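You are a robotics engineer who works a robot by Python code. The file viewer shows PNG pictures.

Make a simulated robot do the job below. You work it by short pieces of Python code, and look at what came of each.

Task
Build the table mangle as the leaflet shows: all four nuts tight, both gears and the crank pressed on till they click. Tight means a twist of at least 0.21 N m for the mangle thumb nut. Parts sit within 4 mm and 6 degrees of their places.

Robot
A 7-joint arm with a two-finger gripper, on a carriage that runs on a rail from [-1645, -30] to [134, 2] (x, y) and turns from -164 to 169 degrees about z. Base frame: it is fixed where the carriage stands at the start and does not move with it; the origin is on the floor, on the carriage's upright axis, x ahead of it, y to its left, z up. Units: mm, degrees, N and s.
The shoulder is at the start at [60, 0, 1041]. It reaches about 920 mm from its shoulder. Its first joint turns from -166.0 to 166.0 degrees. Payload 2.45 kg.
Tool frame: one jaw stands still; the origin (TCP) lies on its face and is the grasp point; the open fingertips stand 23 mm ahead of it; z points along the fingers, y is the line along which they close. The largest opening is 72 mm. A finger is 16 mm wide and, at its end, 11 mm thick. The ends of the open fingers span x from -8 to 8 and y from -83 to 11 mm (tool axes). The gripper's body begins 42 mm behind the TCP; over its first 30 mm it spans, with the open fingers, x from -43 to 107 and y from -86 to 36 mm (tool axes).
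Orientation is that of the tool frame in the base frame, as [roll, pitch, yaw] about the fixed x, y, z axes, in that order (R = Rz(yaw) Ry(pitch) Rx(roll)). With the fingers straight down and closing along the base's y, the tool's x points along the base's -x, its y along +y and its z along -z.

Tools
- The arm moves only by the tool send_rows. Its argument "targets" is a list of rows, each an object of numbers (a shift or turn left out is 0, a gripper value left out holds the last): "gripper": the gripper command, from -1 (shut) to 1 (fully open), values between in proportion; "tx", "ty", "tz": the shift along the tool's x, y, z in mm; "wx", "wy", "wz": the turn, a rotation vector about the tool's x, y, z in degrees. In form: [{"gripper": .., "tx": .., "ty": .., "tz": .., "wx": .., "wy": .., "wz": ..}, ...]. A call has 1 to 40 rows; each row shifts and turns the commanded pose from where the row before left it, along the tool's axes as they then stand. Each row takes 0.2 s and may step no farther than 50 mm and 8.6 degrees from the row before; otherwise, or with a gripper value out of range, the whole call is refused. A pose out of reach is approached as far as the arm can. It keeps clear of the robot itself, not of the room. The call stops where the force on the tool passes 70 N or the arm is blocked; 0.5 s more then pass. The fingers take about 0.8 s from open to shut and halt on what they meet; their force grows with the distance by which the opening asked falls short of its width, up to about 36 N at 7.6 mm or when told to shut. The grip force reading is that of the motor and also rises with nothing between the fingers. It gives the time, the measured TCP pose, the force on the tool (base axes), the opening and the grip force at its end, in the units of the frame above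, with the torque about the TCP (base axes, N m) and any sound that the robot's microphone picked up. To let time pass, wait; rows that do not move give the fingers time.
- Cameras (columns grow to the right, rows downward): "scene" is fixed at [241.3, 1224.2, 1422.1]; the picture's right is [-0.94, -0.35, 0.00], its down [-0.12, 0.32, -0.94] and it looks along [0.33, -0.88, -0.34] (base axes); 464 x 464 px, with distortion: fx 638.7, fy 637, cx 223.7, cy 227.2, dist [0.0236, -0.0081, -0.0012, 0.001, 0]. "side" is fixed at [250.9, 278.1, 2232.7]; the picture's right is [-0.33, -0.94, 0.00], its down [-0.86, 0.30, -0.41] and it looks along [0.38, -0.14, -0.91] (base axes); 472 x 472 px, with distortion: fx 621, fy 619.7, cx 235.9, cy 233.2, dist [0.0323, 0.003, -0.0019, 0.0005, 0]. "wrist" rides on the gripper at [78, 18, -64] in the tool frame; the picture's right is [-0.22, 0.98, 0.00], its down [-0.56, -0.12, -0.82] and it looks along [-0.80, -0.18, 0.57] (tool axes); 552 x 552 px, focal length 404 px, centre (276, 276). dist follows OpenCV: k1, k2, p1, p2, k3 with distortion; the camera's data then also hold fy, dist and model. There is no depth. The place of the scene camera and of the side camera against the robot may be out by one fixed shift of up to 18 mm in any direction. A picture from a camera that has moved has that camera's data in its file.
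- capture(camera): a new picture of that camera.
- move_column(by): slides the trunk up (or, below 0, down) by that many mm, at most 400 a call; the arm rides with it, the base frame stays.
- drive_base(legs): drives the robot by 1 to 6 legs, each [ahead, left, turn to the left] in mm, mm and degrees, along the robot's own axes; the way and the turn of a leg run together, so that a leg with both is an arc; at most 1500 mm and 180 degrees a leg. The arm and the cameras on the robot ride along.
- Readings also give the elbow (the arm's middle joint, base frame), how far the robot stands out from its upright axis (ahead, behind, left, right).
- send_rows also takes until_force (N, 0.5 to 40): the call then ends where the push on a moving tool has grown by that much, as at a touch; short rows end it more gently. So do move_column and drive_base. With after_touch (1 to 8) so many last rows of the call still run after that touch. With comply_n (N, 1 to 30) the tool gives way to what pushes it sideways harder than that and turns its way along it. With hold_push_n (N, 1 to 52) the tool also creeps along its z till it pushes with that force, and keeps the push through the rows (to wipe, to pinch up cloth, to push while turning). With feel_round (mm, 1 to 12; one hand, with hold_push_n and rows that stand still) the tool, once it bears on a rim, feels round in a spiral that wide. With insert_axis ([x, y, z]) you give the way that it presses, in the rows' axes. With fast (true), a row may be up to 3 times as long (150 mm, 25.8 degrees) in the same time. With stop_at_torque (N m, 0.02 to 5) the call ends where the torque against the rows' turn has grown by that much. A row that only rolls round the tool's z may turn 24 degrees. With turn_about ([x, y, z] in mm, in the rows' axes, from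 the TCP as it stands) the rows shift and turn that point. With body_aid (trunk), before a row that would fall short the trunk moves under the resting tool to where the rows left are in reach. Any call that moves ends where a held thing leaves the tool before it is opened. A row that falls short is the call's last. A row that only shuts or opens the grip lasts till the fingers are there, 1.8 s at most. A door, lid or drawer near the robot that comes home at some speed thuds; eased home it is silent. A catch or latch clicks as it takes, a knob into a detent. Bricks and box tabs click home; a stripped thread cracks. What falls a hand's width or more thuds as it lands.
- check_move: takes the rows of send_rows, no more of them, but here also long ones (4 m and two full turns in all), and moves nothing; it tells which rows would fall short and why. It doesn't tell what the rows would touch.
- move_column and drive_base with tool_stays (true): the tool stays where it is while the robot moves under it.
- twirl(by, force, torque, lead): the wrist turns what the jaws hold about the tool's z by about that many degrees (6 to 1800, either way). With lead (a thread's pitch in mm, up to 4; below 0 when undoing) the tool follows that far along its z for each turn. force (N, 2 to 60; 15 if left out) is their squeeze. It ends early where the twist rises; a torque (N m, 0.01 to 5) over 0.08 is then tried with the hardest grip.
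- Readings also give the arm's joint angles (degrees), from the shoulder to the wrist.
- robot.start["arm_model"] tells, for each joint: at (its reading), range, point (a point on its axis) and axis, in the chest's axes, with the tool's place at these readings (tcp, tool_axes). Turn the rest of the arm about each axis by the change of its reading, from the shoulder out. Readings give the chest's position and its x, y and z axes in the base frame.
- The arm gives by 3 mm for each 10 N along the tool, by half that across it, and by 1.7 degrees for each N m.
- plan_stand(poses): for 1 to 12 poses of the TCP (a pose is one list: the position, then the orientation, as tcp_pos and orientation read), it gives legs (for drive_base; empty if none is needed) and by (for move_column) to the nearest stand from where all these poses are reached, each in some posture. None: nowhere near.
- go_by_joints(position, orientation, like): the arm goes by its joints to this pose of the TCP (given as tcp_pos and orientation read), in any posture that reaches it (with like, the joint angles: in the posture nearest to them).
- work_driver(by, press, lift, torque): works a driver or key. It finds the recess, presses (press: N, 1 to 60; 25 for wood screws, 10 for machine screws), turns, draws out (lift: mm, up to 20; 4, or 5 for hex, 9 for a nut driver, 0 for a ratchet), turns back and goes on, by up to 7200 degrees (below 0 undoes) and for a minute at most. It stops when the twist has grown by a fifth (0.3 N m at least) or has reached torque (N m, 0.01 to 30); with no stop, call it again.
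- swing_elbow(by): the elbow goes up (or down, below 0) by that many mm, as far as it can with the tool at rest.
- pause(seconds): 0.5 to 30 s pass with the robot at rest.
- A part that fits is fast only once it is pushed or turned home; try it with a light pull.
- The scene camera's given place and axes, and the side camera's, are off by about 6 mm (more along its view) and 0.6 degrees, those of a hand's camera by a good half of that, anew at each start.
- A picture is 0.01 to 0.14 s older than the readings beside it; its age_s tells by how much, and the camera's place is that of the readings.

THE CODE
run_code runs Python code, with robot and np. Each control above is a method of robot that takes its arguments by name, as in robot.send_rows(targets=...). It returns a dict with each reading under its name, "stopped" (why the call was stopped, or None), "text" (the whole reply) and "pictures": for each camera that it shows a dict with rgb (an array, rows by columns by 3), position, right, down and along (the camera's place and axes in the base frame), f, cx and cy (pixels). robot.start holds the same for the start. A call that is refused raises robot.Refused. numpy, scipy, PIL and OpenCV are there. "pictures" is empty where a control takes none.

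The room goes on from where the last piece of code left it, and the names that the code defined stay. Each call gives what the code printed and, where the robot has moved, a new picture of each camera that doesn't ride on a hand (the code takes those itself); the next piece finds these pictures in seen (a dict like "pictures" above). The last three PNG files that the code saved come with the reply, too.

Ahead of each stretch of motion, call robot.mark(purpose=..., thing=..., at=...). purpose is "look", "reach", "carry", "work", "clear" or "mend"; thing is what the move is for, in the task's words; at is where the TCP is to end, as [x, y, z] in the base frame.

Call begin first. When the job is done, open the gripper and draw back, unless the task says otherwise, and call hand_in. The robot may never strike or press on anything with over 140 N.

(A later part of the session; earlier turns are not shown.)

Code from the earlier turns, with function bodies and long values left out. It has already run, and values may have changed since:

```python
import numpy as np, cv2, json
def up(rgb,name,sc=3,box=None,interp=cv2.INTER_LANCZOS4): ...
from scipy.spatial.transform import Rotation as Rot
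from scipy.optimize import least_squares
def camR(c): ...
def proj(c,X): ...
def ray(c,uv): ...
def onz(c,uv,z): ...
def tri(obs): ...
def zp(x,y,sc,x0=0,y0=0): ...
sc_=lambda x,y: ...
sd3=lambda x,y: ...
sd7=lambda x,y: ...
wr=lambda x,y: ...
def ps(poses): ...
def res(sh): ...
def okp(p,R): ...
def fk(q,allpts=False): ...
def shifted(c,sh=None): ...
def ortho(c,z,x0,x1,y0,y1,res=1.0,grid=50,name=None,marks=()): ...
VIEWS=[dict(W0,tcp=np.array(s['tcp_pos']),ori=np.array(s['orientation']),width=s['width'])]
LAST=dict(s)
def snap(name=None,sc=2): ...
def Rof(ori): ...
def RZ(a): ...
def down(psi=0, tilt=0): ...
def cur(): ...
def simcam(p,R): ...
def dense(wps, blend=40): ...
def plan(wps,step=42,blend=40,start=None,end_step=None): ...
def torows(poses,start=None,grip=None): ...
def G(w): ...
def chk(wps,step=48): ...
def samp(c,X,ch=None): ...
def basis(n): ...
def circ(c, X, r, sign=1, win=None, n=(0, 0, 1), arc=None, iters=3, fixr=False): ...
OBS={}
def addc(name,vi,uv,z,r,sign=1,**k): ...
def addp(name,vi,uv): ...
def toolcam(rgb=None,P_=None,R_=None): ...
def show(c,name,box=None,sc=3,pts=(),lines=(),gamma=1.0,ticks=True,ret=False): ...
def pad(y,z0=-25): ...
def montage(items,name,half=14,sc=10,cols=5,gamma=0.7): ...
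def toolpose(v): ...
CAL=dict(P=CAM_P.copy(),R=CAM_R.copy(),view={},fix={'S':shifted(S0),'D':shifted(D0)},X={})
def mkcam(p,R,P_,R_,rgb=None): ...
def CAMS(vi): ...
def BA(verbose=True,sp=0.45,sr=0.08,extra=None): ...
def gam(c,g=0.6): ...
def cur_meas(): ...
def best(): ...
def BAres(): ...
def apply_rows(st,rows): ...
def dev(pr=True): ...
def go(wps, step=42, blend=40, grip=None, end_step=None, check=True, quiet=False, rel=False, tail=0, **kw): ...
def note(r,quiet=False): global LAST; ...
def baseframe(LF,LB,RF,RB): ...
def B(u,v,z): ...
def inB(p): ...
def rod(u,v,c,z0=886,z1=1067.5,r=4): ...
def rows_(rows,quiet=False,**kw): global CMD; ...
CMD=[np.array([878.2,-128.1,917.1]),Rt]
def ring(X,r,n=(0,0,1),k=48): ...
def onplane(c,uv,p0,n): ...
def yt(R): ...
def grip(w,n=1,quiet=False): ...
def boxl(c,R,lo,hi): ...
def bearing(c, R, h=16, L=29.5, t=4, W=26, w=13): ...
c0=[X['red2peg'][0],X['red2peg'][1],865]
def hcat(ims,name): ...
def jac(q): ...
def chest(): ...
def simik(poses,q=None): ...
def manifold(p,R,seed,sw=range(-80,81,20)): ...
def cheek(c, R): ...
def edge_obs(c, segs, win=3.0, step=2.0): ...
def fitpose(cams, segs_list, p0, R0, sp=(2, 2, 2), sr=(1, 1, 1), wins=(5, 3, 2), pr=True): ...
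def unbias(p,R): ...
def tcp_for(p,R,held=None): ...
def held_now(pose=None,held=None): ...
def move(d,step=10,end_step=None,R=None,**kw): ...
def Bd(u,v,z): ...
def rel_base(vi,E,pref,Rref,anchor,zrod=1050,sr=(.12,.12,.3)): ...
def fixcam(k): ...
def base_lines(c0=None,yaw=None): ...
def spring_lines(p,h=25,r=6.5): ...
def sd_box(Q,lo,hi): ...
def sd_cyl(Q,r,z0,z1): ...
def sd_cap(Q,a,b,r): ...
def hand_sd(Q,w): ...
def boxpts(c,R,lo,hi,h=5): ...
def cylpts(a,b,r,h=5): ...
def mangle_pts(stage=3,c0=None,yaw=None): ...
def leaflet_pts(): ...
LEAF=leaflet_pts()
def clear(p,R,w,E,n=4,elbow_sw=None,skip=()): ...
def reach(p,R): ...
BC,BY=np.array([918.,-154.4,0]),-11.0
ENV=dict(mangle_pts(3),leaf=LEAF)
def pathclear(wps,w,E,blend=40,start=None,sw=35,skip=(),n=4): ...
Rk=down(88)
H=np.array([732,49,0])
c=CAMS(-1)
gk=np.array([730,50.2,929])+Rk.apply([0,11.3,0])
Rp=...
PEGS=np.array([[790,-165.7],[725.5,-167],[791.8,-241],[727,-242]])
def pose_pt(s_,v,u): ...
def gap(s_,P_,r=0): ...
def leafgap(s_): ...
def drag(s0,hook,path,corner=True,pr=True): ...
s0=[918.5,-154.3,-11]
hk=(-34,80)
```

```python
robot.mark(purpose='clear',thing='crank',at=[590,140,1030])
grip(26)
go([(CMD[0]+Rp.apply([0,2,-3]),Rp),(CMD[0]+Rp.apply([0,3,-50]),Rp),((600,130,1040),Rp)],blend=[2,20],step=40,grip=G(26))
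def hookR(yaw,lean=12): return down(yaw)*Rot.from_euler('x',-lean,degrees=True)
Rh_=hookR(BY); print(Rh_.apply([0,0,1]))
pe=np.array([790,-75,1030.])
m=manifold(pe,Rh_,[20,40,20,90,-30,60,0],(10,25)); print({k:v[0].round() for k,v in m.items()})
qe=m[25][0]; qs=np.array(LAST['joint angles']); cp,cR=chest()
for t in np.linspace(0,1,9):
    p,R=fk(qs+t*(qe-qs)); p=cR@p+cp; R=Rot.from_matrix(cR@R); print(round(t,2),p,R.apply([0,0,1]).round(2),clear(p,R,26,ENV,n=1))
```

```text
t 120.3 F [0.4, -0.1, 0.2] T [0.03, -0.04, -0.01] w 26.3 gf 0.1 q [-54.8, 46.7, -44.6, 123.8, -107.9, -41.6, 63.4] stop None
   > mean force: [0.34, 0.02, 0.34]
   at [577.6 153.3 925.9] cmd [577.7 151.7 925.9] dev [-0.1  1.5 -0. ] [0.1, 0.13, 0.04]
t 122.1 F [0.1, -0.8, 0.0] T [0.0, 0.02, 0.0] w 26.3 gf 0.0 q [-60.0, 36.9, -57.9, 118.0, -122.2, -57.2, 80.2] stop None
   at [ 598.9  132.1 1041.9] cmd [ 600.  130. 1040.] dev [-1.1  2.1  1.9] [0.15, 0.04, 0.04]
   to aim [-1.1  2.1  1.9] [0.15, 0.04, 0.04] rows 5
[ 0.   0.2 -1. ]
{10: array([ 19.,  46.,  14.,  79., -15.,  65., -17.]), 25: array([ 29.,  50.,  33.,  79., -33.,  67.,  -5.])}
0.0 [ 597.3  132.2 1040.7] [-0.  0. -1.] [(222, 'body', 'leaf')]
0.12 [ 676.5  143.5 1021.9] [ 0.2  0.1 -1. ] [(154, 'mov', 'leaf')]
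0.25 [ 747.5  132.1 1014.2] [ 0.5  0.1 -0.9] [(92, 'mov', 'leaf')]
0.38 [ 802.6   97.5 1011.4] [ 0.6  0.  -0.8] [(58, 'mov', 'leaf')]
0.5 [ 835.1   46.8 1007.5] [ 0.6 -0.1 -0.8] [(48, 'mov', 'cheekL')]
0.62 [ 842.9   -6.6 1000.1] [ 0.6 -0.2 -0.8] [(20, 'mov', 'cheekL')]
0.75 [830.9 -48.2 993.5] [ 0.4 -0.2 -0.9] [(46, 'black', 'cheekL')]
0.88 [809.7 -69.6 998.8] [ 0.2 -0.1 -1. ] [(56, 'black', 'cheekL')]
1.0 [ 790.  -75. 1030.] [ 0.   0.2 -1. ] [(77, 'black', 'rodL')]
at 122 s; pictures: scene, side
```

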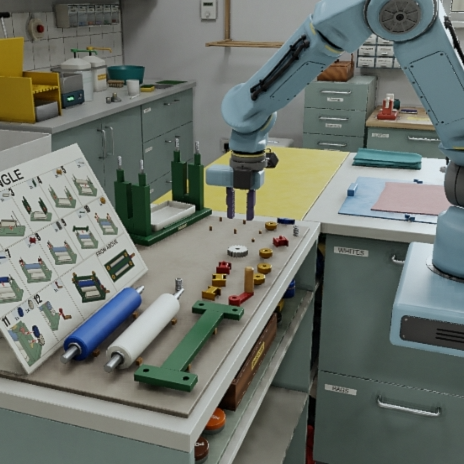

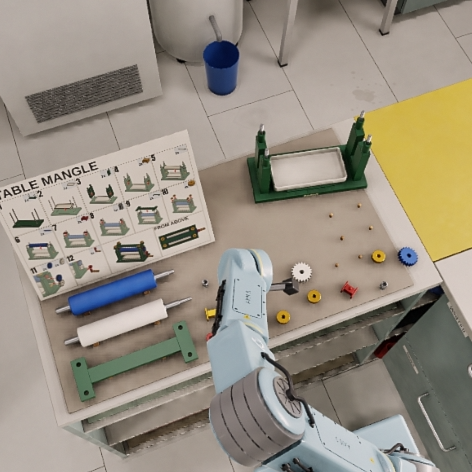

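```python
pe=np.array([700,-75,1050.])
m=manifold(pe,Rh_,[20,40,20,90,-30,60,0],(20,)); qe=m[20][0]; print(qe)
mind=1e9
for t in np.linspace(0,1,13):
    p,R=fk(qs+t*(qe-qs)); p=cR@p+cp; R=Rot.from_matrix(cR@R); mind=min(mind,clear(p,R,26,ENV,n=1)[0][0])
print(mind)
tip=B(87-1.5-11,-42+8+1.5,893.5); gh=tip+Rh_.apply([0,0,-23]); print(tip,gh,reach(gh,Rh_),clear(gh,Rh_,0,ENV,n=8,elbow_sw=30))
if mind>60:
    robot.mark(purpose='reach',thing='base',at=gh.tolist())
    r=note(robot.go_by_joints(position=pe.tolist(),orientation=Rh_.as_euler('xyz',degrees=True).tolist(),like=qe.tolist()))
    CMD=[pe.copy(),Rh_]; dev(); snap('a.png')
```

```text
[ 35.3  37.3  33.3  99.5 -24.9  55.8  -5. ]
82
[900.3 -75.1 893.5] [899.4 -79.8 916. ] 715 [(1, 'fix', 'tray'), (1, 'mov', 'tray'), (4, 'mov', 'base'), (6, 'fix', 'base'), (9, 'body', 'cheekL'), (13, 'flange', 'cheekL'), (13, 'wrist', 'cheekL'), (18, 'fix', 'cheekL')]
t 127.2 F [-0.8, 1.2, 0.4] T [0.01, 0.0, 0.03] w 26.3 gf 0.0 q [33.8, 36.5, 31.0, 100.0, -22.8, 55.1, -6.3] stop None
   at [ 700.3  -75.  1049.9] cmd [ 700.  -75. 1050.] dev [ 0.3 -0.  -0.1] [-0.21, -0.07, -0.06]
view 37
at 127 s; pictures: scene, side, a.png
```

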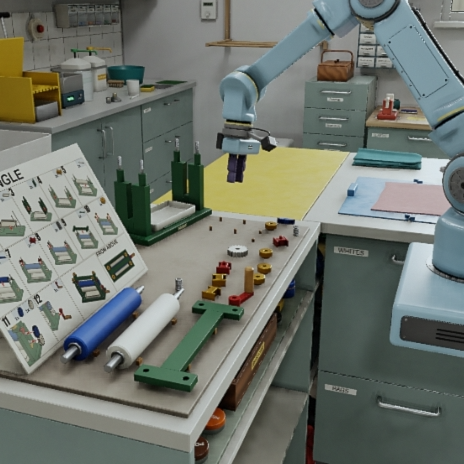

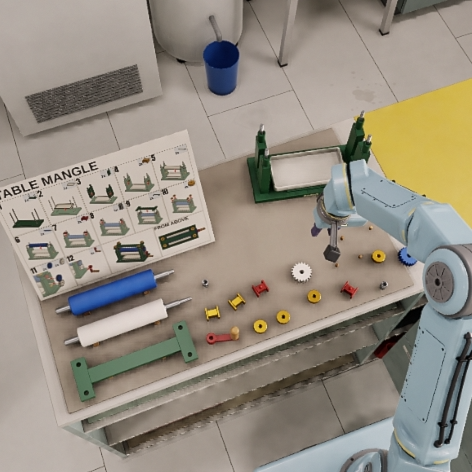

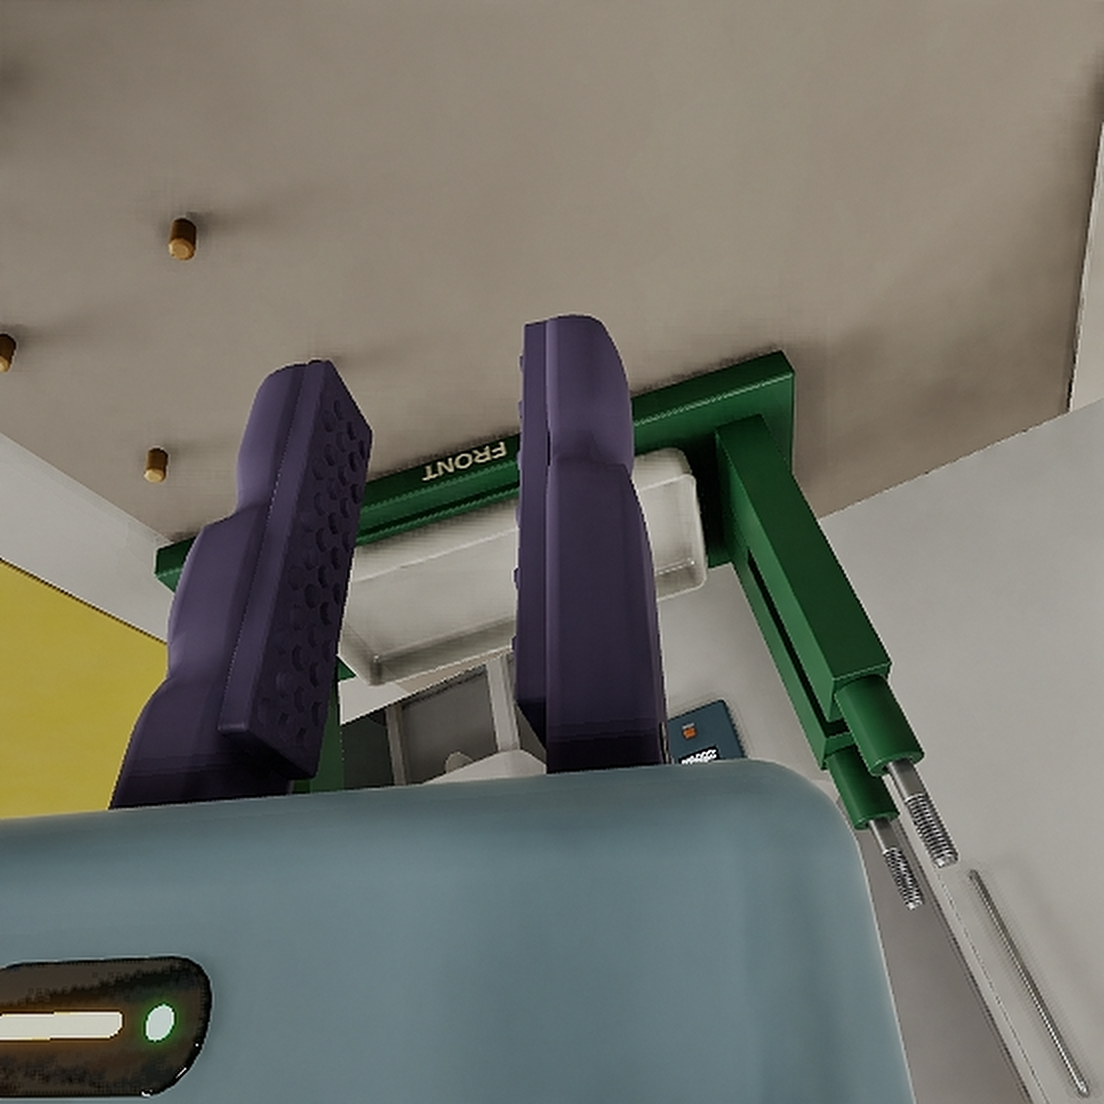

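```python
addp('pegc1B',37,wr(181,252)); BAres()
c=CAMS(37); print(CAL['X']['pegc1B'])
def fitbase(obs,c0=None,yaw=None,free=(),pr=True):
    # obs: (camera, (u,v,z), pixel, sigma)
    def f(x):
        return np.concatenate([(proj(c,np.array([x[0],x[1],0])+RZ(x[2]).apply([p[1],p[0],p[2]]))[0]-uv)/sg for c,p,uv,sg in obs])
    c0=BC if c0 is None else c0
    sol=least_squares(f,[c0[0],c0[1],BY if yaw is None else yaw],loss='soft_l1')
    if pr: print('base',sol.x.round(2).tolist(),'res',(sol.fun.reshape(-1,2)*np.array([o[3] for o in obs])[:,None]).round(1).tolist())
    return np.array([sol.x[0],sol.x[1],0]),float(sol.x[2])
for uv,z in [((793,373),887.3),((780,352),869.5),((156,575),887.3),((157,548),869.5),((946,865),1068.5),((914,907),1068.5)]: print(onz(c,wr(*uv),z),inB(onz(c,wr(*uv),z)))
BC,BY=fitbase([(c,(138.3,-61.5,887),wr(793,373),.5),(c,(138.3,-61.5,869.5),wr(780,352),.5),(c,(-138.3,-61.5,887),wr(156,575),.5),(c,(115,-32,1068.5),wr(946,863),.5),(c,(115,32,1068.5),wr(914,905),.5),(CAMS(29),(138.3,-61.5,887),wr(445,35),1.5)])
ENV=dict(mangle_pts(3),leaf=LEAF)
show(c,'a.png',(60,150,500,470),3.6,lines=base_lines()+boxl(BC,RZ(BY),(-45,-90,887.3),(45,90,907)),gamma=0.6)
```

```text
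cost 306.3 dof 241 mount [-1.8, 2.01, 0.63, -0.28, -0.18, -0.14] sd [0.19, 0.22, 0.44, 0.05, 0.05, 0.04] fing [-0.31, -0.12, 0.77, 0.98]
0 rms 0.20 [-0.02, 0.24, -0.26, -0.02, 0.04, 0.02] []
1 rms 0.22 [0.57, 0.13, -0.16, -0.03, -0.02, 0.03] []
2 rms 0.30 [-0.37, -0.68, 0.35, -0.08, 0.0, -0.03] []
3 rms 0.24 [0.12, 0.31, 0.44, -0.0, 0.0, -0.02] []
4 rms 0.28 [0.67, 0.37, -0.07, 0.01, -0.07, -0.01] []
5 rms 0.21 [0.3, -0.59, 0.07, 0.01, -0.01, -0.03] []
6 rms 0.06 [-0.2, -0.11, -0.03, 0.0, 0.0, 0.03] []
7 rms 0.08 [-0.07, -0.09, -0.1, -0.02, -0.0, 0.03] []
9 rms 0.16 [-0.02, -0.75, -0.03, 0.07, -0.02, -0.03] []
11 rms 0.27 [-0.28, 0.1, 0.19, 0.01, -0.0, 0.01] []
12 rms 0.29 [-0.27, -0.11, -0.19, -0.06, -0.01, 0.08] []
15 rms 0.24 [0.55, -0.17, 0.29, -0.01, 0.01, -0.03] []
16 rms 0.17 [-0.3, -0.04, -0.12, 0.03, -0.01, 0.04] []
18 rms 0.26 [0.06, 0.27, -0.03, 0.06, 0.0, -0.04] []
19 rms 1.51 [-0.01, 0.14, -0.02, 0.0, 0.0, -0.03] [('pegc1B', [3.7, 0.0])]
20 rms 1.05 [-0.18, 0.11, 0.21, -0.03, 0.03, -0.05] [('pegc1B', [2.3, -0.7])]
22 rms 0.11 [-0.26, 0.03, -0.33, 0.01, -0.01, -0.03] []
29 rms 0.17 [-0.09, 0.39, 0.51, 0.04, 0.02, -0.01] []
31 rms 0.08 [-0.4, -0.06, -0.17, -0.0, -0.0, 0.01] []
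32 rms 0.13 [0.02, -0.17, -0.32, -0.03, -0.02, 0.03] []
37 rms 14.05 [0.17, 0.69, -0.23, 0.11, -0.01, 0.04] [('pegc1B', [19.9, -0.3])]
S rms 0.39  [('hub', [1.6, 0.0]), ('matFR', [-0.2, 1.1])]
D rms 0.28  []
F rms 0.22  
[ 765.2 -190.2  805.7]
[881.4  -5.4 887.3] [139.2 -64.4 887.3]
[885.9  -4.7 869.5] [140.8 -60.1 869.5]
[ 829.2 -276.2  887.3] [-136.5  -63.9  887.3]
[ 831.3 -279.7  869.5] [-139.5  -61.2  869.5]
[ 912.3  -34.7 1068.5] [ 116.4  -28.5 1068.5]
[ 972.3  -47.4 1068.5] [ 115.4   32.9 1068.5]
base [916.62, -153.24, -11.28] res [[0.1, 1.5], [-1.5, -1.6], [-0.5, 0.0], [0.7, -0.7], [0.8, 0.3], [-6.4, -0.6]]
at 127 s; pictures: a.png
```

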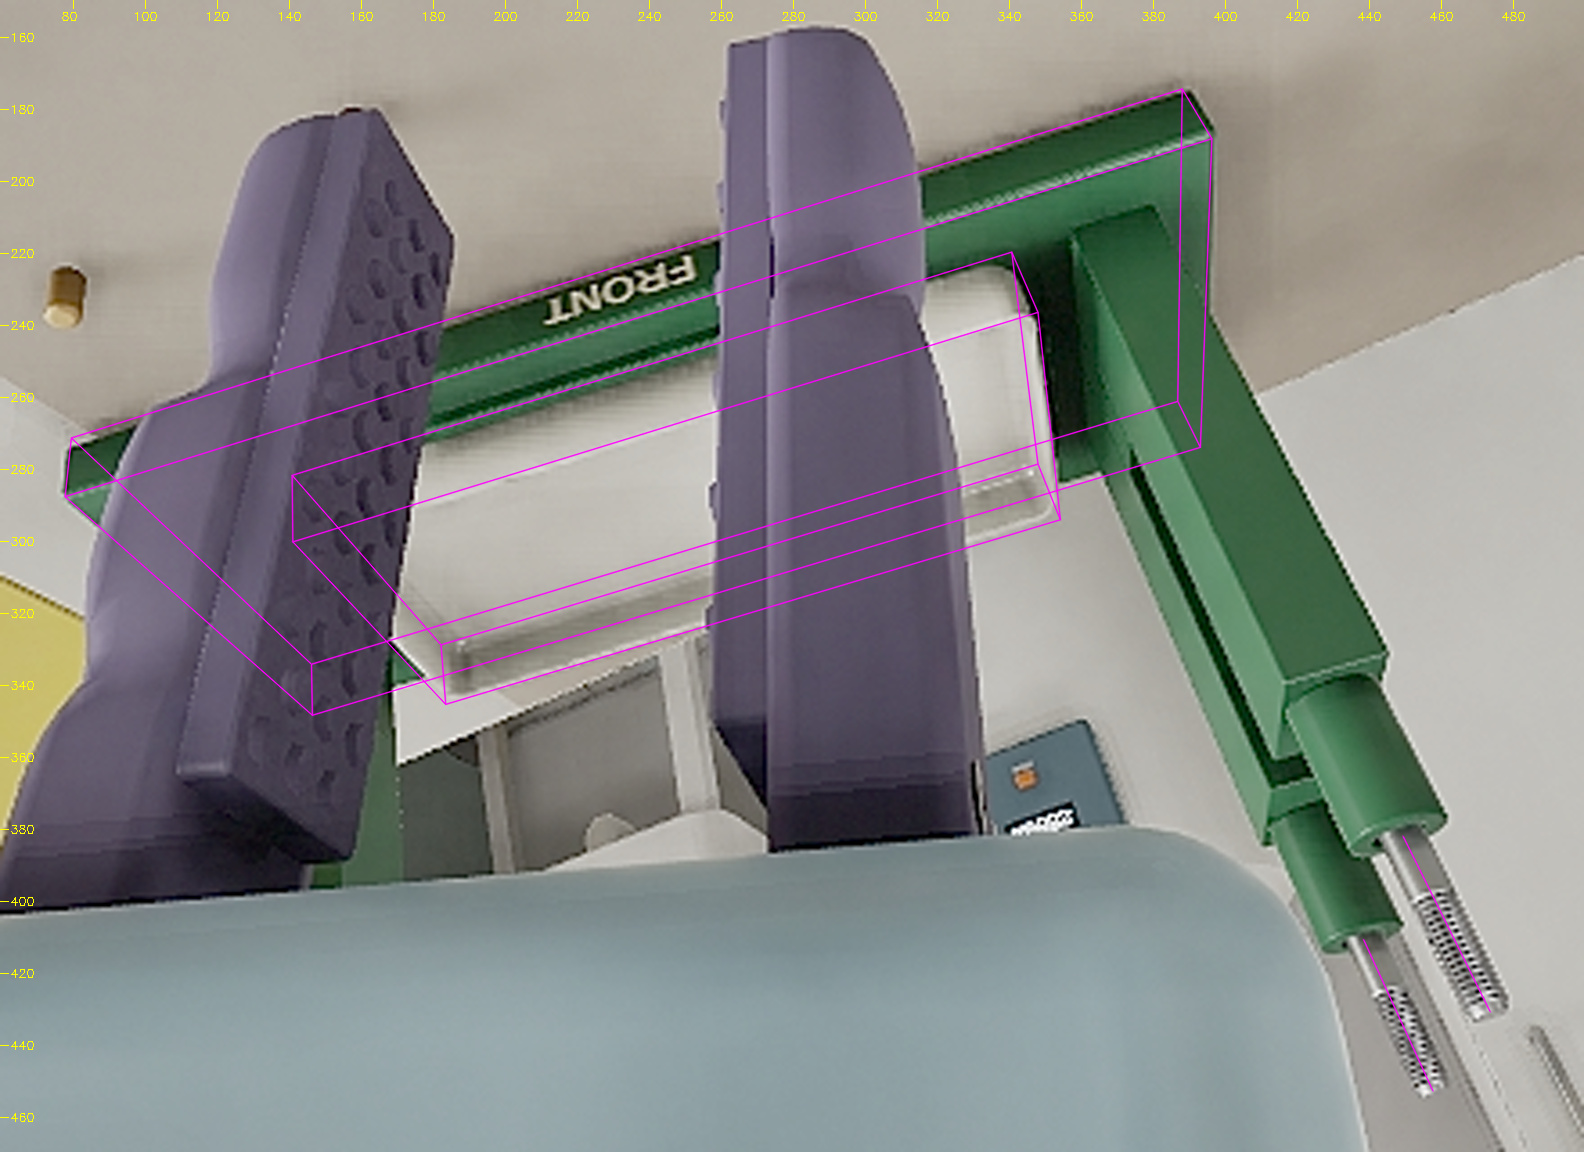

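```python
del OBS['pegc1B'][37]; addp('pegc1F',37,wr(181,252)); addp('pegc1B',23,wr(174,210)); BA(False); print(CAL['X']['pegc1B'],CAL['X']['pegc1F'])
BC,BY=np.array([917.3,-153.2,0]),-11.3; ENV=dict(mangle_pts(3),leaf=LEAF); Rh_=hookR(BY)
tip=B(87-11-6,-42+8+6,896); gh=tip+Rh_.apply([0,0,-23])
W=[(gh+[-70,-8,75],Rh_),(gh+[0,-6,45],Rh_),(gh+[0,0,6],Rh_)]; bl=[40,15]
if pathclear(W,0,ENV,bl,sw=25,n=6)>=3:
    go(W,blend=bl,grip=-1)
    go([(gh+[0,0,-8],Rh_)],step=3,end_step=2,until_force=3)
    p,R=best(); print('tip in base',inB(p+R.apply([0,0,23])),'lowest edge z',(p+R.apply([0,-11,23]))[2]); snap('a.png')
```

```text
cost 169.6 dof 243 mount [-1.8, 2.12, 0.69, -0.25, -0.18, -0.11] sd [0.19, 0.22, 0.44, 0.05, 0.04, 0.04] fing [-0.31, -0.05, 0.81, 0.98]
[ 789.2 -165.9  880.9] [ 725.6 -167.6  880.4]
   clear [(5, ('fix', 'tray'), np.float64(1.0)), (6, ('mov', 'tray'), np.float64(1.0)), (12, ('mov', 'base'), np.float64(1.0)), (13, ('body', 'cheekL'), np.float64(1.0)), (15, ('fix', 'base'), np.float64(1.0)), (18, ('flange', 'cheekL'), np.float64(1.0))] reach 720
t 129.4 F [-0.9, -0.1, -0.2] T [0.02, 0.01, 0.0] w 0.1 gf 26.0 q [15.8, 74.8, 21.8, 36.5, -33.5, 82.7, -19.3] stop None
   at [902.6 -84.2 925.4] cmd [902.6 -83.8 924.5] dev [-0.1 -0.4  0.9] [-0.18, -0.06, 0.17]
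   to aim [-0.1 -0.4  0.9] [-0.18, -0.06, 0.17] rows 8
t 131.0 F [-0.6, -0.2, 0.6] T [-0.01, 0.0, 0.01] w 0.1 gf 25.9 q [15.6, 75.7, 21.7, 36.3, -33.2, 81.8, -19.0] stop stopped in row 5: the force on the tool changed by as much as was asked; the commanded pose now lies on the row's line, as far along as the tool got
   > stopped in row 5: the force on the tool changed by as much as was asked; the commanded pose now lies on the row's line, as far along as the tool got
   at [903.6 -83.7 916. ] cmd [902.6 -83.8 916. ] dev [1.  0.1 0. ] [-0.15, -0.07, 0.24]
   to aim [1.  0.1 5.5] [-0.15, -0.07, 0.24] rows 5
tip in base [ 70.2 -27.  893.5] lowest edge z 891.2599483465452
view 38
at 131 s; pictures: scene, side, a.png
```

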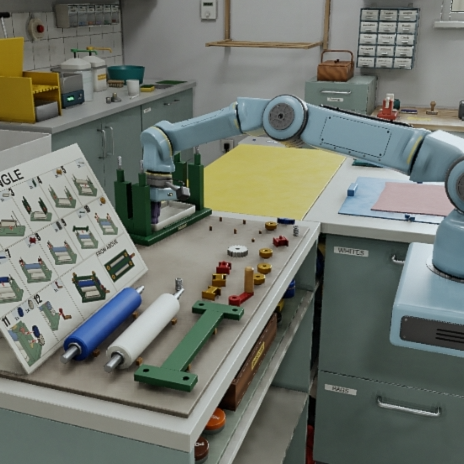

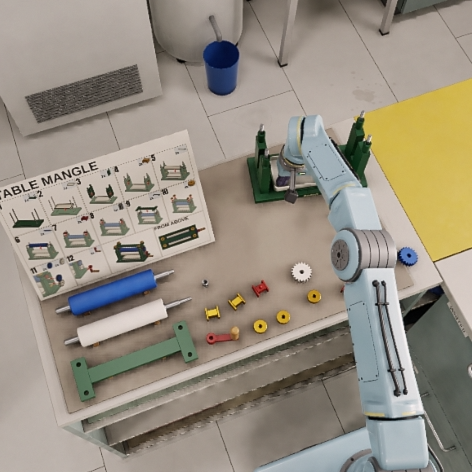

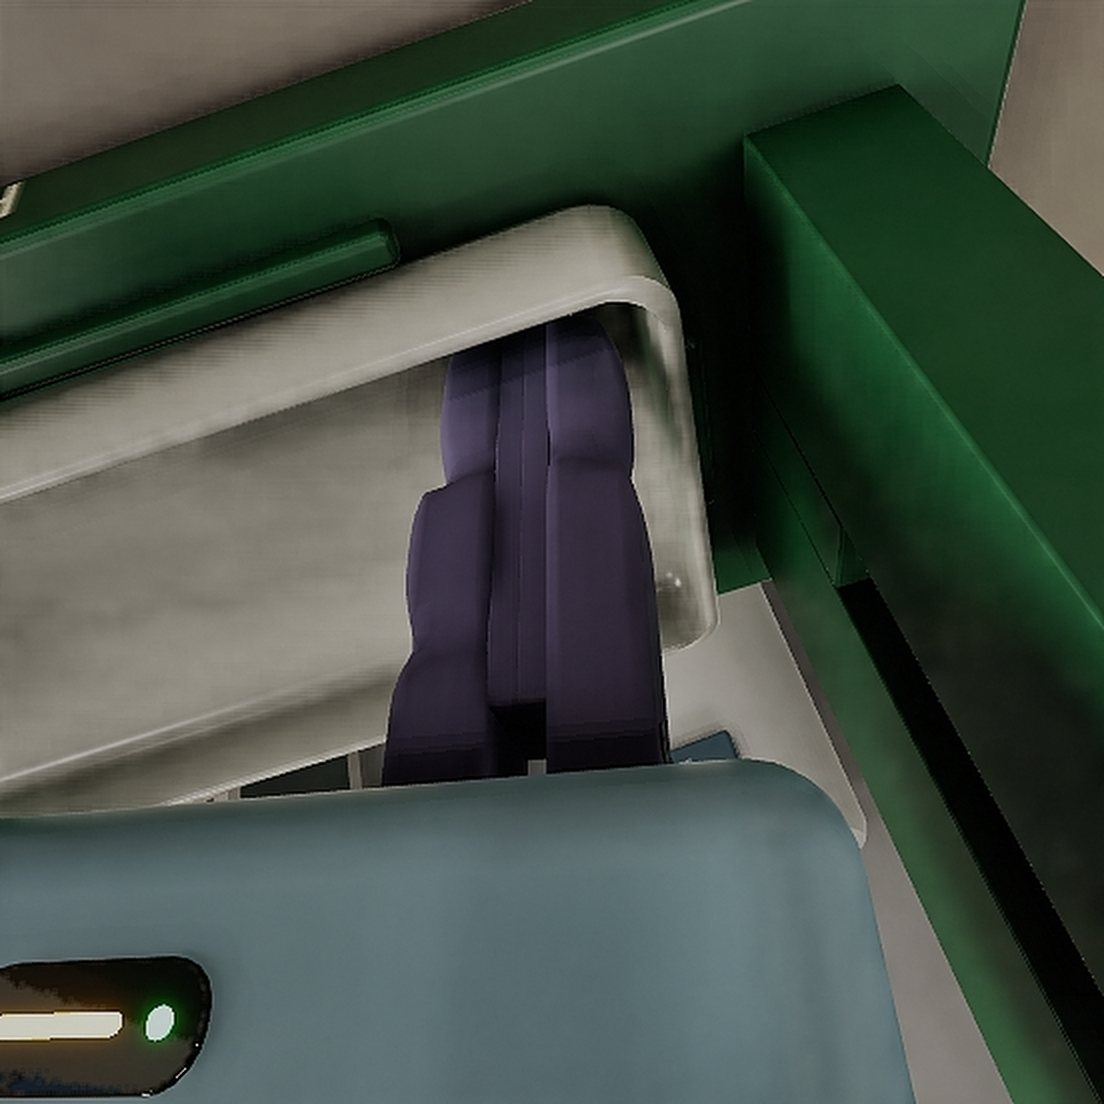

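```python
robot.mark(purpose='work',thing='base',at=[815,62,916])
Z=916.3
go([((868,-62,Z),hookR(BY+2.5))],step=6,end_step=3,until_force=40,tail=2)
snap('a.png')
a=show(fixcam('S'),None,(100,120,260,280),5,lines=base_lines(),ret=True,gamma=0.7)
b=show(fixcam('D'),None,(200,95,400,255),5,lines=base_lines(),ret=True,gamma=0.7); hcat([a,b],'b.png')
```

```text
t 133.2 F [19.5, -15.1, 0.4] T [-0.32, -0.47, -0.05] w 0.1 gf 30.4 q [18.2, 67.6, 23.0, 55.7, -30.5, 67.4, -12.4] stop None
   > mean force: [20.84, -15.26, 0.22]
   at [873.3 -70.5 916.2] cmd [868.  -62.  916.3] dev [ 5.3 -8.5 -0.1] [-1.08, -1.27, -0.39]
   to aim [ 5.3 -8.5 -0.1] [-1.08, -1.27, -0.39] rows 9
view 39
at 133 s; pictures: scene, side, a.png, b.png
```

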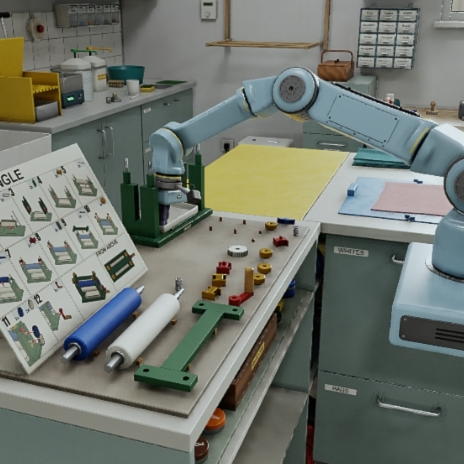

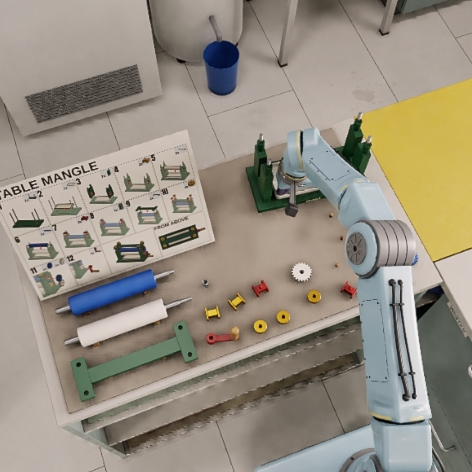

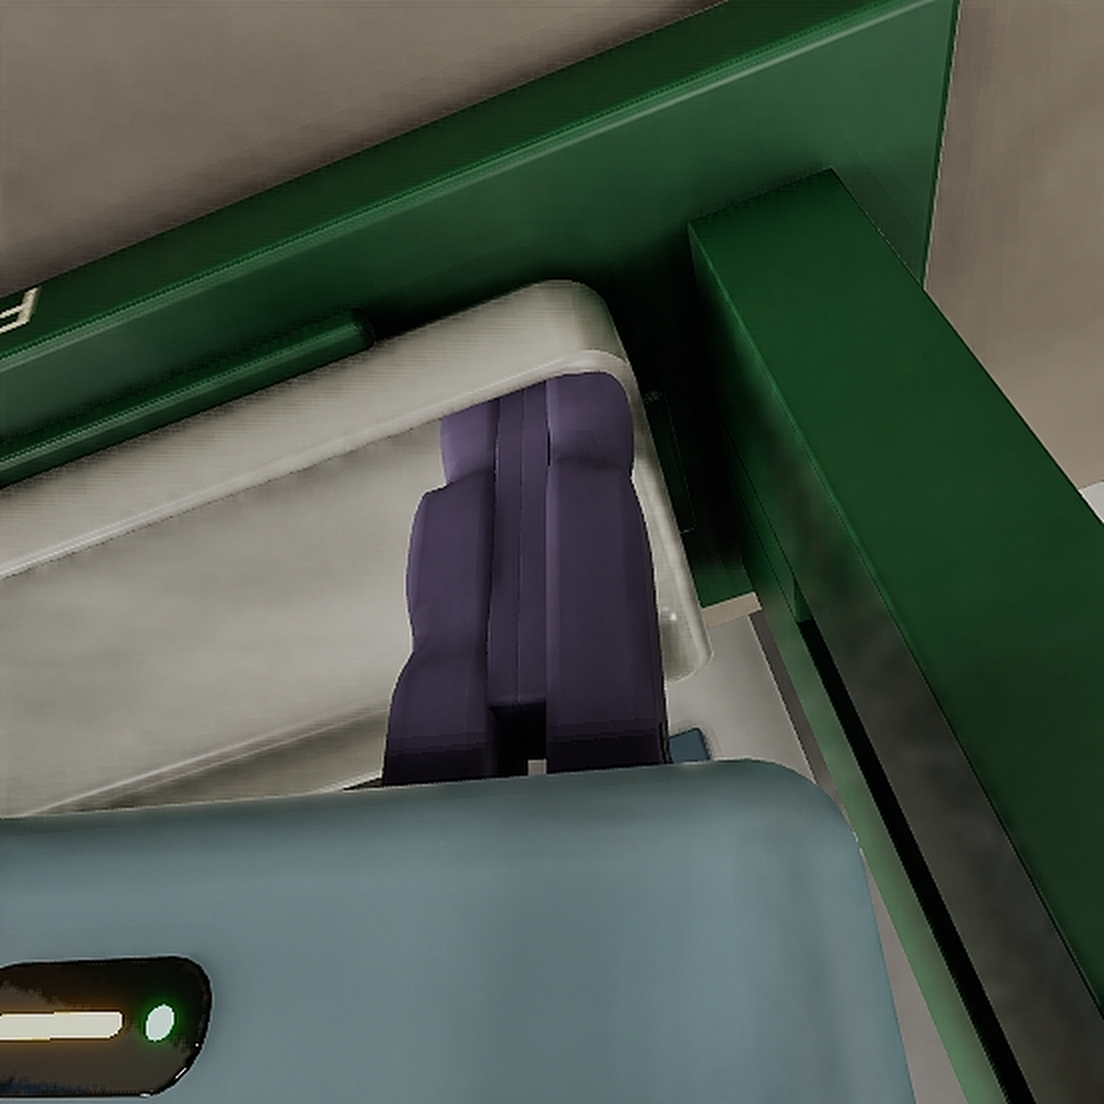

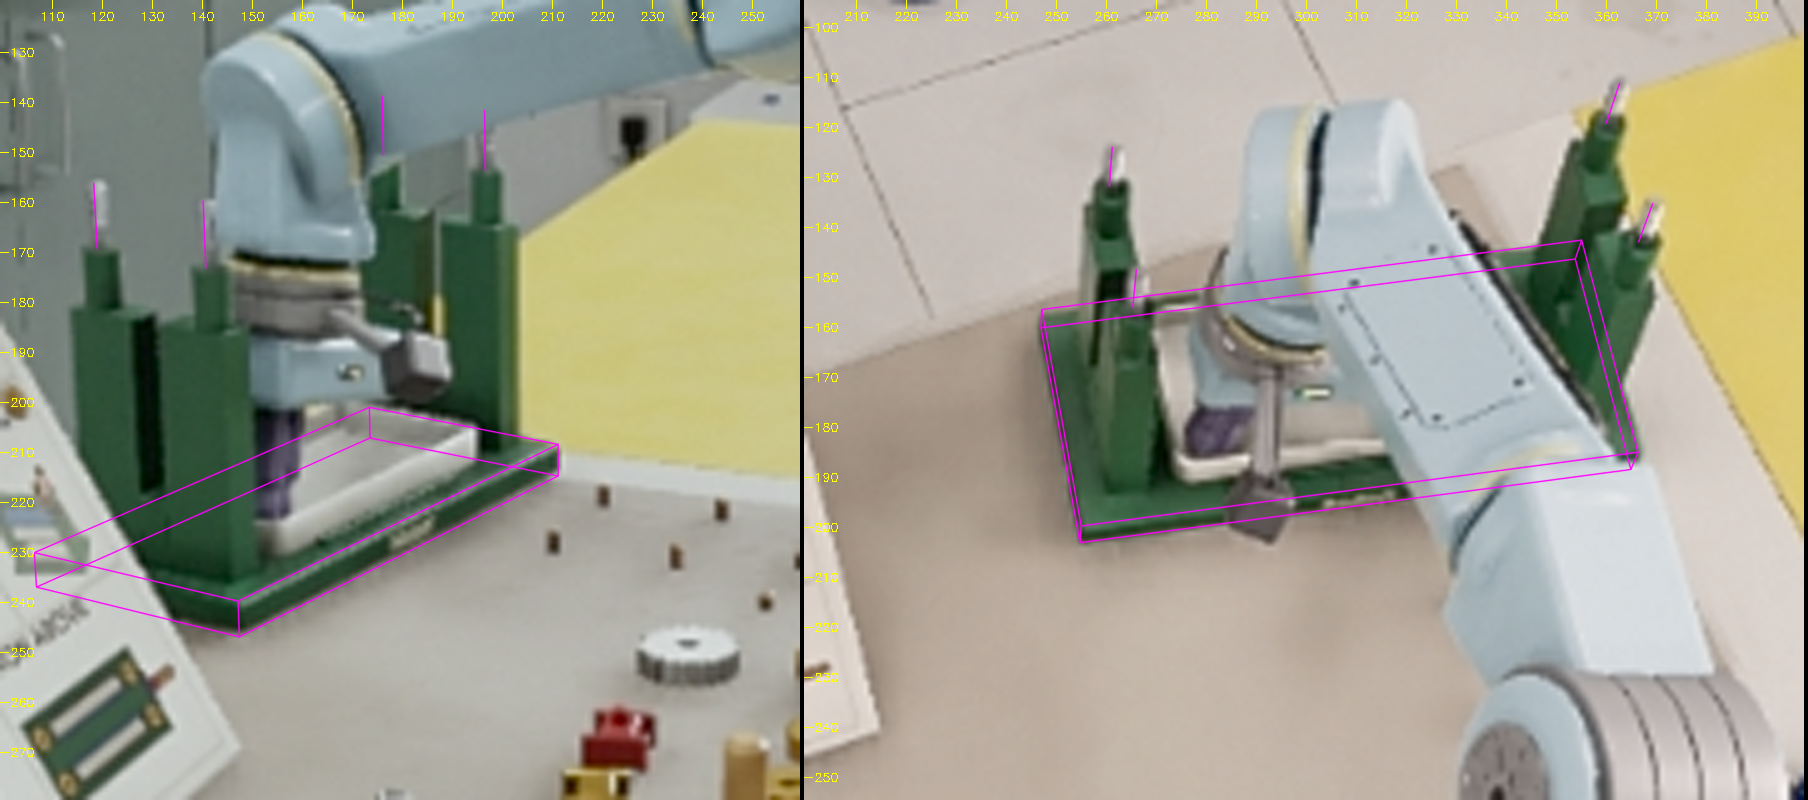

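```python
def fixcam(k):
    nm='scene' if k=='S' else 'side'
    return dict(CAL['fix'][k],rgb=robot.capture(camera=nm)['pictures'][nm]['rgb'])
WE=[[[-61.5,25,869.8],[-61.5,95,869.8]],[[-50,138.6,886.8],[-25,138.6,886.8]],[[-45,105.2,890],[-45,105.2,925]],[[-45,124.8,892],[-45,124.8,905]],[[-45,106,887.3],[-45,124,887.3]],[[-61.3,35,886.3],[-61.3,120,886.3]]]
def track_wrist(c0,yaw,vi=-1,name='a.png',wins=(14,7,3,2),E=None):
    c=CAMS(vi); p,R=fitpose(c,E or WE,c0,RZ(yaw),sp=(10,10,.1),sr=(.02,.02,4),wins=wins,pr=False); y=R.as_euler('xyz',degrees=True)[2]
    p[2]=0; return p,float(y)
def overview(name='b.png'):
    L=base_lines()+[ring([*P_,881],3) for P_ in PEGS]+[[[822,118.5,869.5],[1012,123.5,869.5]]]
    a=show(CAMS(-1),None,(0,0,552,400),2,lines=L+boxl(BC,RZ(BY),(-45,105.2,887.3),(45,124.8,1009)),ret=True,gamma=0.7)
    b=show(fixcam('D'),None,(190,110,390,270),5,lines=L,ret=True,gamma=0.7); hcat([a,b],name)
c=CAMS(-1)
g,gy_=fitbase([(c,(105.2,-45,887.3),wr(691,226),1),(c,(124.8,-45,887.3),wr(833,168),1),(fixcam('D'),(-115,32,1068.5),(359,112.5),1),(fixcam('D'),(115,32,1068.5),(261.5,134),1)],yaw=-6)
BC,BY=track_wrist(g,gy_); print(BC,BY); overview()
p,R=best(); print('tip in base',inB(p+R.apply([0,0,23])))
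```

```text
base [904.67, -147.76, -4.91] res [[-0.4, -0.6], [0.3, 0.6], [0.6, -0.7], [-0.9, 0.2]]
[ 903.  -148.2    0. ] -5.8446836065511745
tip in base [ 78.6 -36.7 893.6]
at 133 s; pictures: none, as the robot has not moved
```

```python
overview('b.png')
v=snap('a.png')
```

```text
view 40
at 133 s; pictures: a.png
```

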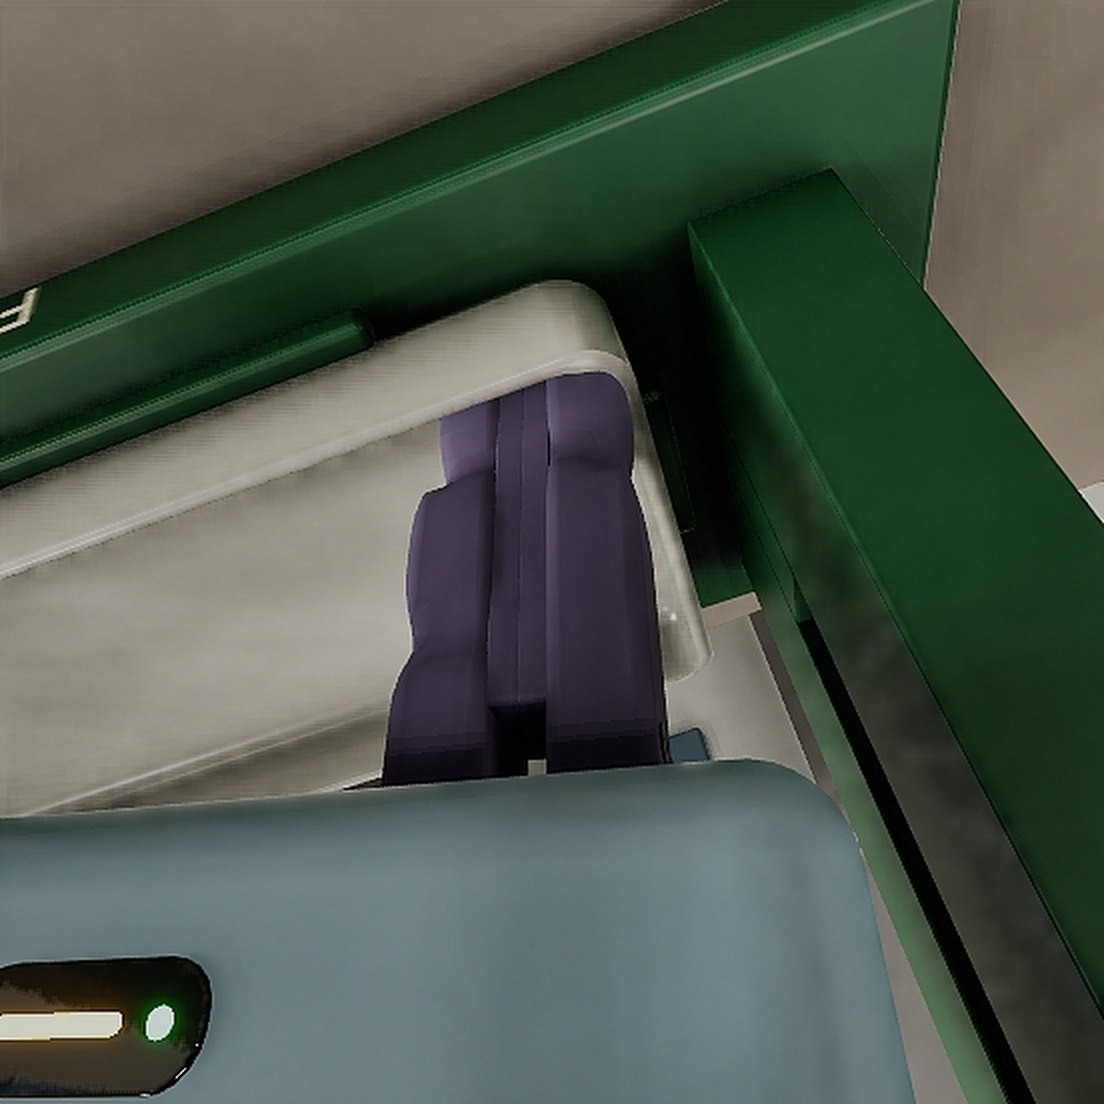

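```python
D=fixcam('D'); S=fixcam('S')
L=base_lines()+[ring([*P_,881],3) for P_ in PEGS]+[[[822,118.5,869.5],[1012,123.5,869.5]]]
show(D,'c1.png',(100,90,400,330),4,lines=L,gamma=0.7)
show(S,'c2.png',None,2,gamma=0.8)
s0=[BC[0],BC[1],BY]
print(pose_pt(np.array(s0),-36.7,78.6))
s1=drag(s0,(-36.7,78.6),[(840,-30),(829,10),(826,56)])
s1=drag(s0,(-36.7,78.6),[(840,-30),(829,10),(826,56)],corner=False)
```

```text
[874.5 -66.3]
(840, -30) base [ 874.4 -109.6   -1.6] F/muW 0.98 pegs [np.float64(18.3), np.float64(82.7), np.float64(14.3)] leaf 88.0
(829, 10) base [862.  -70.2  -2.7] F/muW 1.00 pegs [np.float64(2.9), np.float64(67.3), np.float64(32.6)] leaf 48.1
(826, 56) base [859.2 -24.2  -2.5] F/muW 1.04 pegs [np.float64(3.3), np.float64(63.5), np.float64(78.3)] leaf 2.3
(840, -30) base [ 878.3 -107.8    1.2] F/muW 0.97 pegs [np.float64(24.9), np.float64(89.4), np.float64(24.6)] leaf 89.1
(829, 10) base [863.8 -69.5  -1.4] F/muW 0.99 pegs [np.float64(6.9), np.float64(71.4), np.float64(32.5)] leaf 48.4
(826, 56) base [858.5 -24.4  -3. ] F/muW 1.03 pegs [np.float64(3.4), np.float64(61.9), np.float64(78.5)] leaf 2.2
at 133 s; pictures: c1.png, c2.png
```

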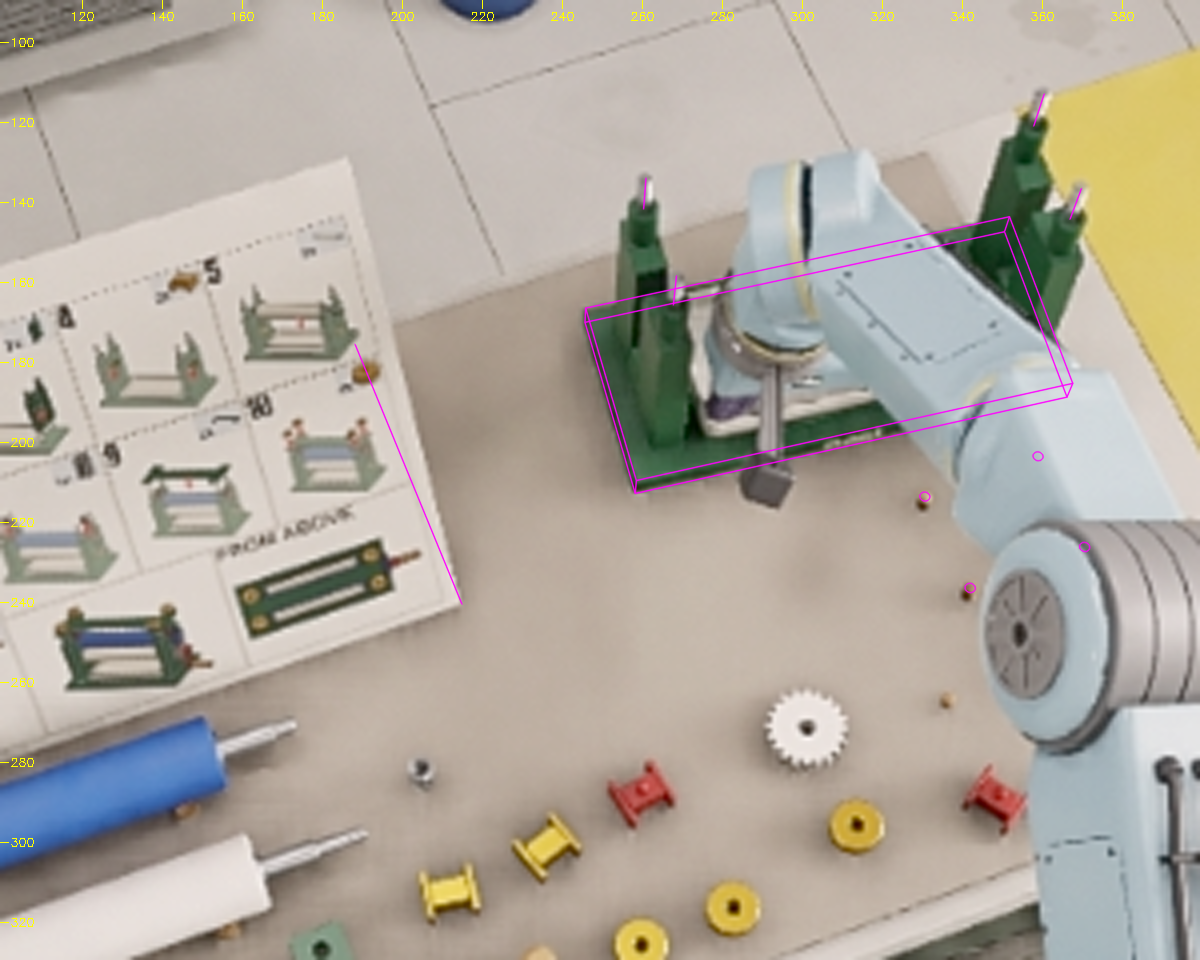

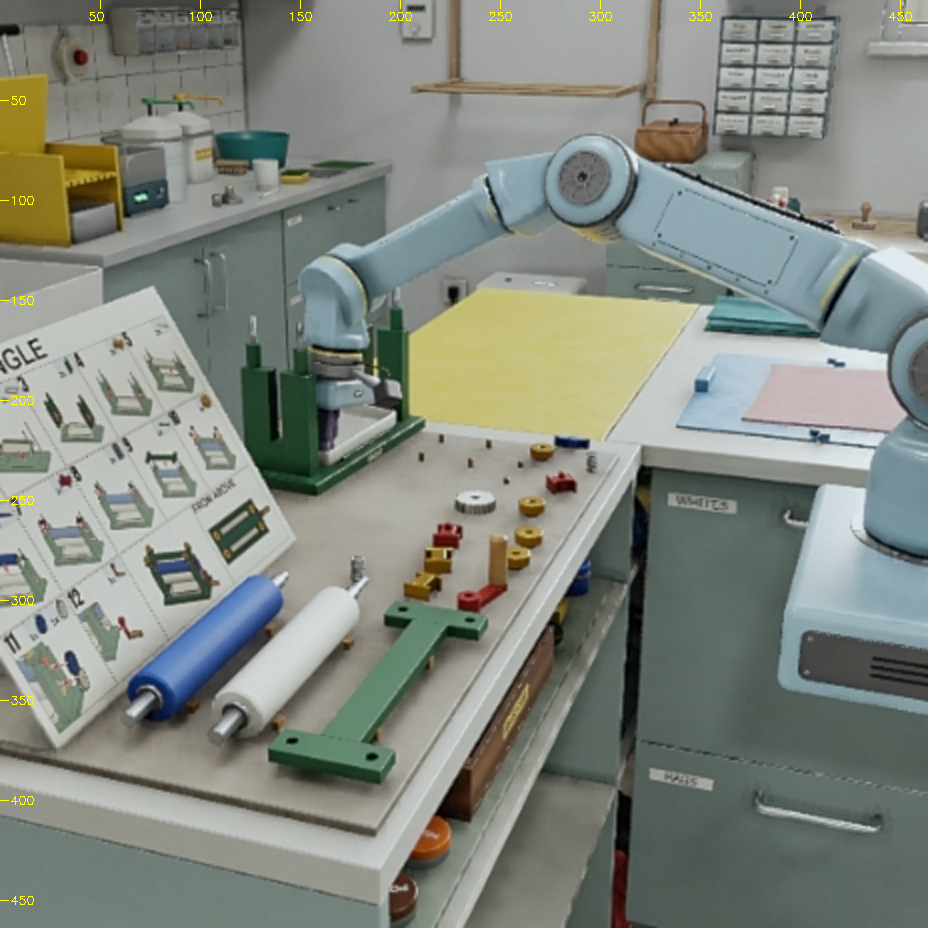

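```python
s1=drag(s0,(-36.7,78.6),[(841,-30),(832,10),(829,42)])
robot.mark(purpose='work',thing='base',at=[826,50,916])
wps=[(np.array([835.5,-23,916.3]),hookR(-5.5)),(np.array([828.5,19,916.3]),hookR(-5)),(np.array([826.5,51,916.3]),hookR(-5))]
r=go(wps,step=8,blend=15,until_force=22,tail=0)
v=snap()
c0,y0=track_wrist(np.array([s1[0],s1[1],0]),s1[2]); print(c0,y0)
BC,BY=c0,y0
print('tip in base',inB(best()[0]+best()[1].apply([0,0,20])))
overview('b.png')
```

```text
(841, -30) base [ 875.2 -109.7   -1.8] F/muW 0.98 pegs [np.float64(18.8), np.float64(83.2), np.float64(14.6)] leaf 87.9
(832, 10) base [864.7 -70.4  -2.9] F/muW 1.00 pegs [np.float64(5.3), np.float64(69.6), np.float64(32.9)] leaf 47.9
(829, 42) base [861.5 -38.4  -3. ] F/muW 1.03 pegs [np.float64(0.1), np.float64(64.5), np.float64(64.7)] leaf 16.0
t 136.4 F [-0.4, 0.0, 0.5] T [-0.02, 0.01, -0.03] w 0.1 gf 25.4 q [16.9, 62.2, 23.0, 68.9, -28.8, 58.7, -7.5] stop stopped in row 9: the force on the tool changed by as much as was asked; the commanded pose now lies on the row's line, as far along as the tool got
   > stopped in row 9: the force on the tool changed by as much as was asked; the commanded pose now lies on the row's line, as far along as the tool got
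   at [840.4 -27.8 917.7] cmd [837.4 -28.4 916.3] dev [3.  0.6 1.4] [-1.95, -1.27, -0.5]
   to aim [ 13.9 -78.8   1.4] [-1.94, -1.28, -0.94] rows 17
view 41
Traceback (most recent call last):
  File "code85", line 6, in <module>
    c0,y0=track_wrist(np.array([s1[0],s1[1],0]),s1[2]); print(c0,y0)
          ~~~~~~~~~~~^^^^^^^^^^^^^^^^^^^^^^^^^^^^^^^^^
  File "code80", line 7, in track_wrist
    c=CAMS(vi); p,R=fitpose(c,E or WE,c0,RZ(yaw),sp=(10,10,.1),sr=(.02,.02,4),wins=wins,pr=False); y=R.as_euler('xyz',degrees=True)[2]
                    ~~~~~~~^^^^^^^^^^^^^^^^^^^^^^^^^^^^^^^^^^^^^^^^^^^^^^^^^^^^^^^^^^^^^^^^^^^^^^
  File "code40", line 29, in fitpose
    data.append((c,R.inv().apply(np.array([a[1] for a in o])-p),np.array([a[2] for a in o]),np.array([a[3] for a in o]),np.array([a[0] for a in o])))
                                 ~~~~~~~~~~~~~~~~~~~~~~~~~~~^~
ValueError: operands could not be broadcast together with shapes (0,) (3,)
at 136 s; pictures: scene, side
```

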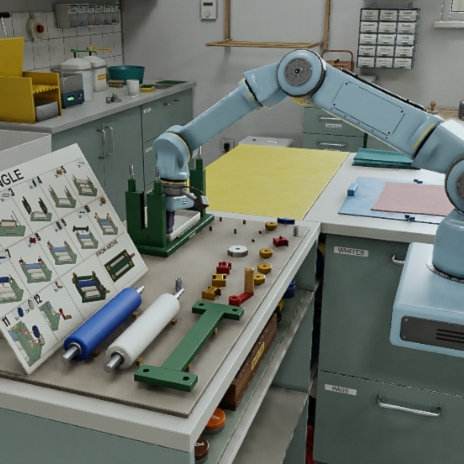

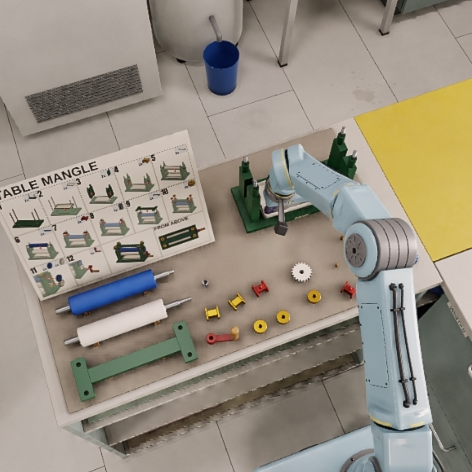

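```python
up(VIEWS[-1]['rgb'],'a.png',2)
s1=drag(s0,(-36.7,78.6),[(842,-25)])
try:
    c0,y0=track_wrist(np.array([s1[0],s1[1],0]),s1[2]); print(c0,y0)
    BC,BY=c0,y0
except Exception as e:
    print(e); BC,BY=np.array([s1[0],s1[1],0]),s1[2]
print('tip in base',inB(best()[0]+best()[1].apply([0,0,20])))
overview('b.png')
```

```text
(842, -25) base [ 875.5 -105.    -2.3] F/muW 0.99 pegs [np.float64(18.4), np.float64(82.8), np.float64(13.5)] leaf 82.8
[ 879.8 -105.1    0. ] -0.8837333549266088
tip in base [ 80.2 -39.7 898. ]
at 136 s; pictures: a.png
```

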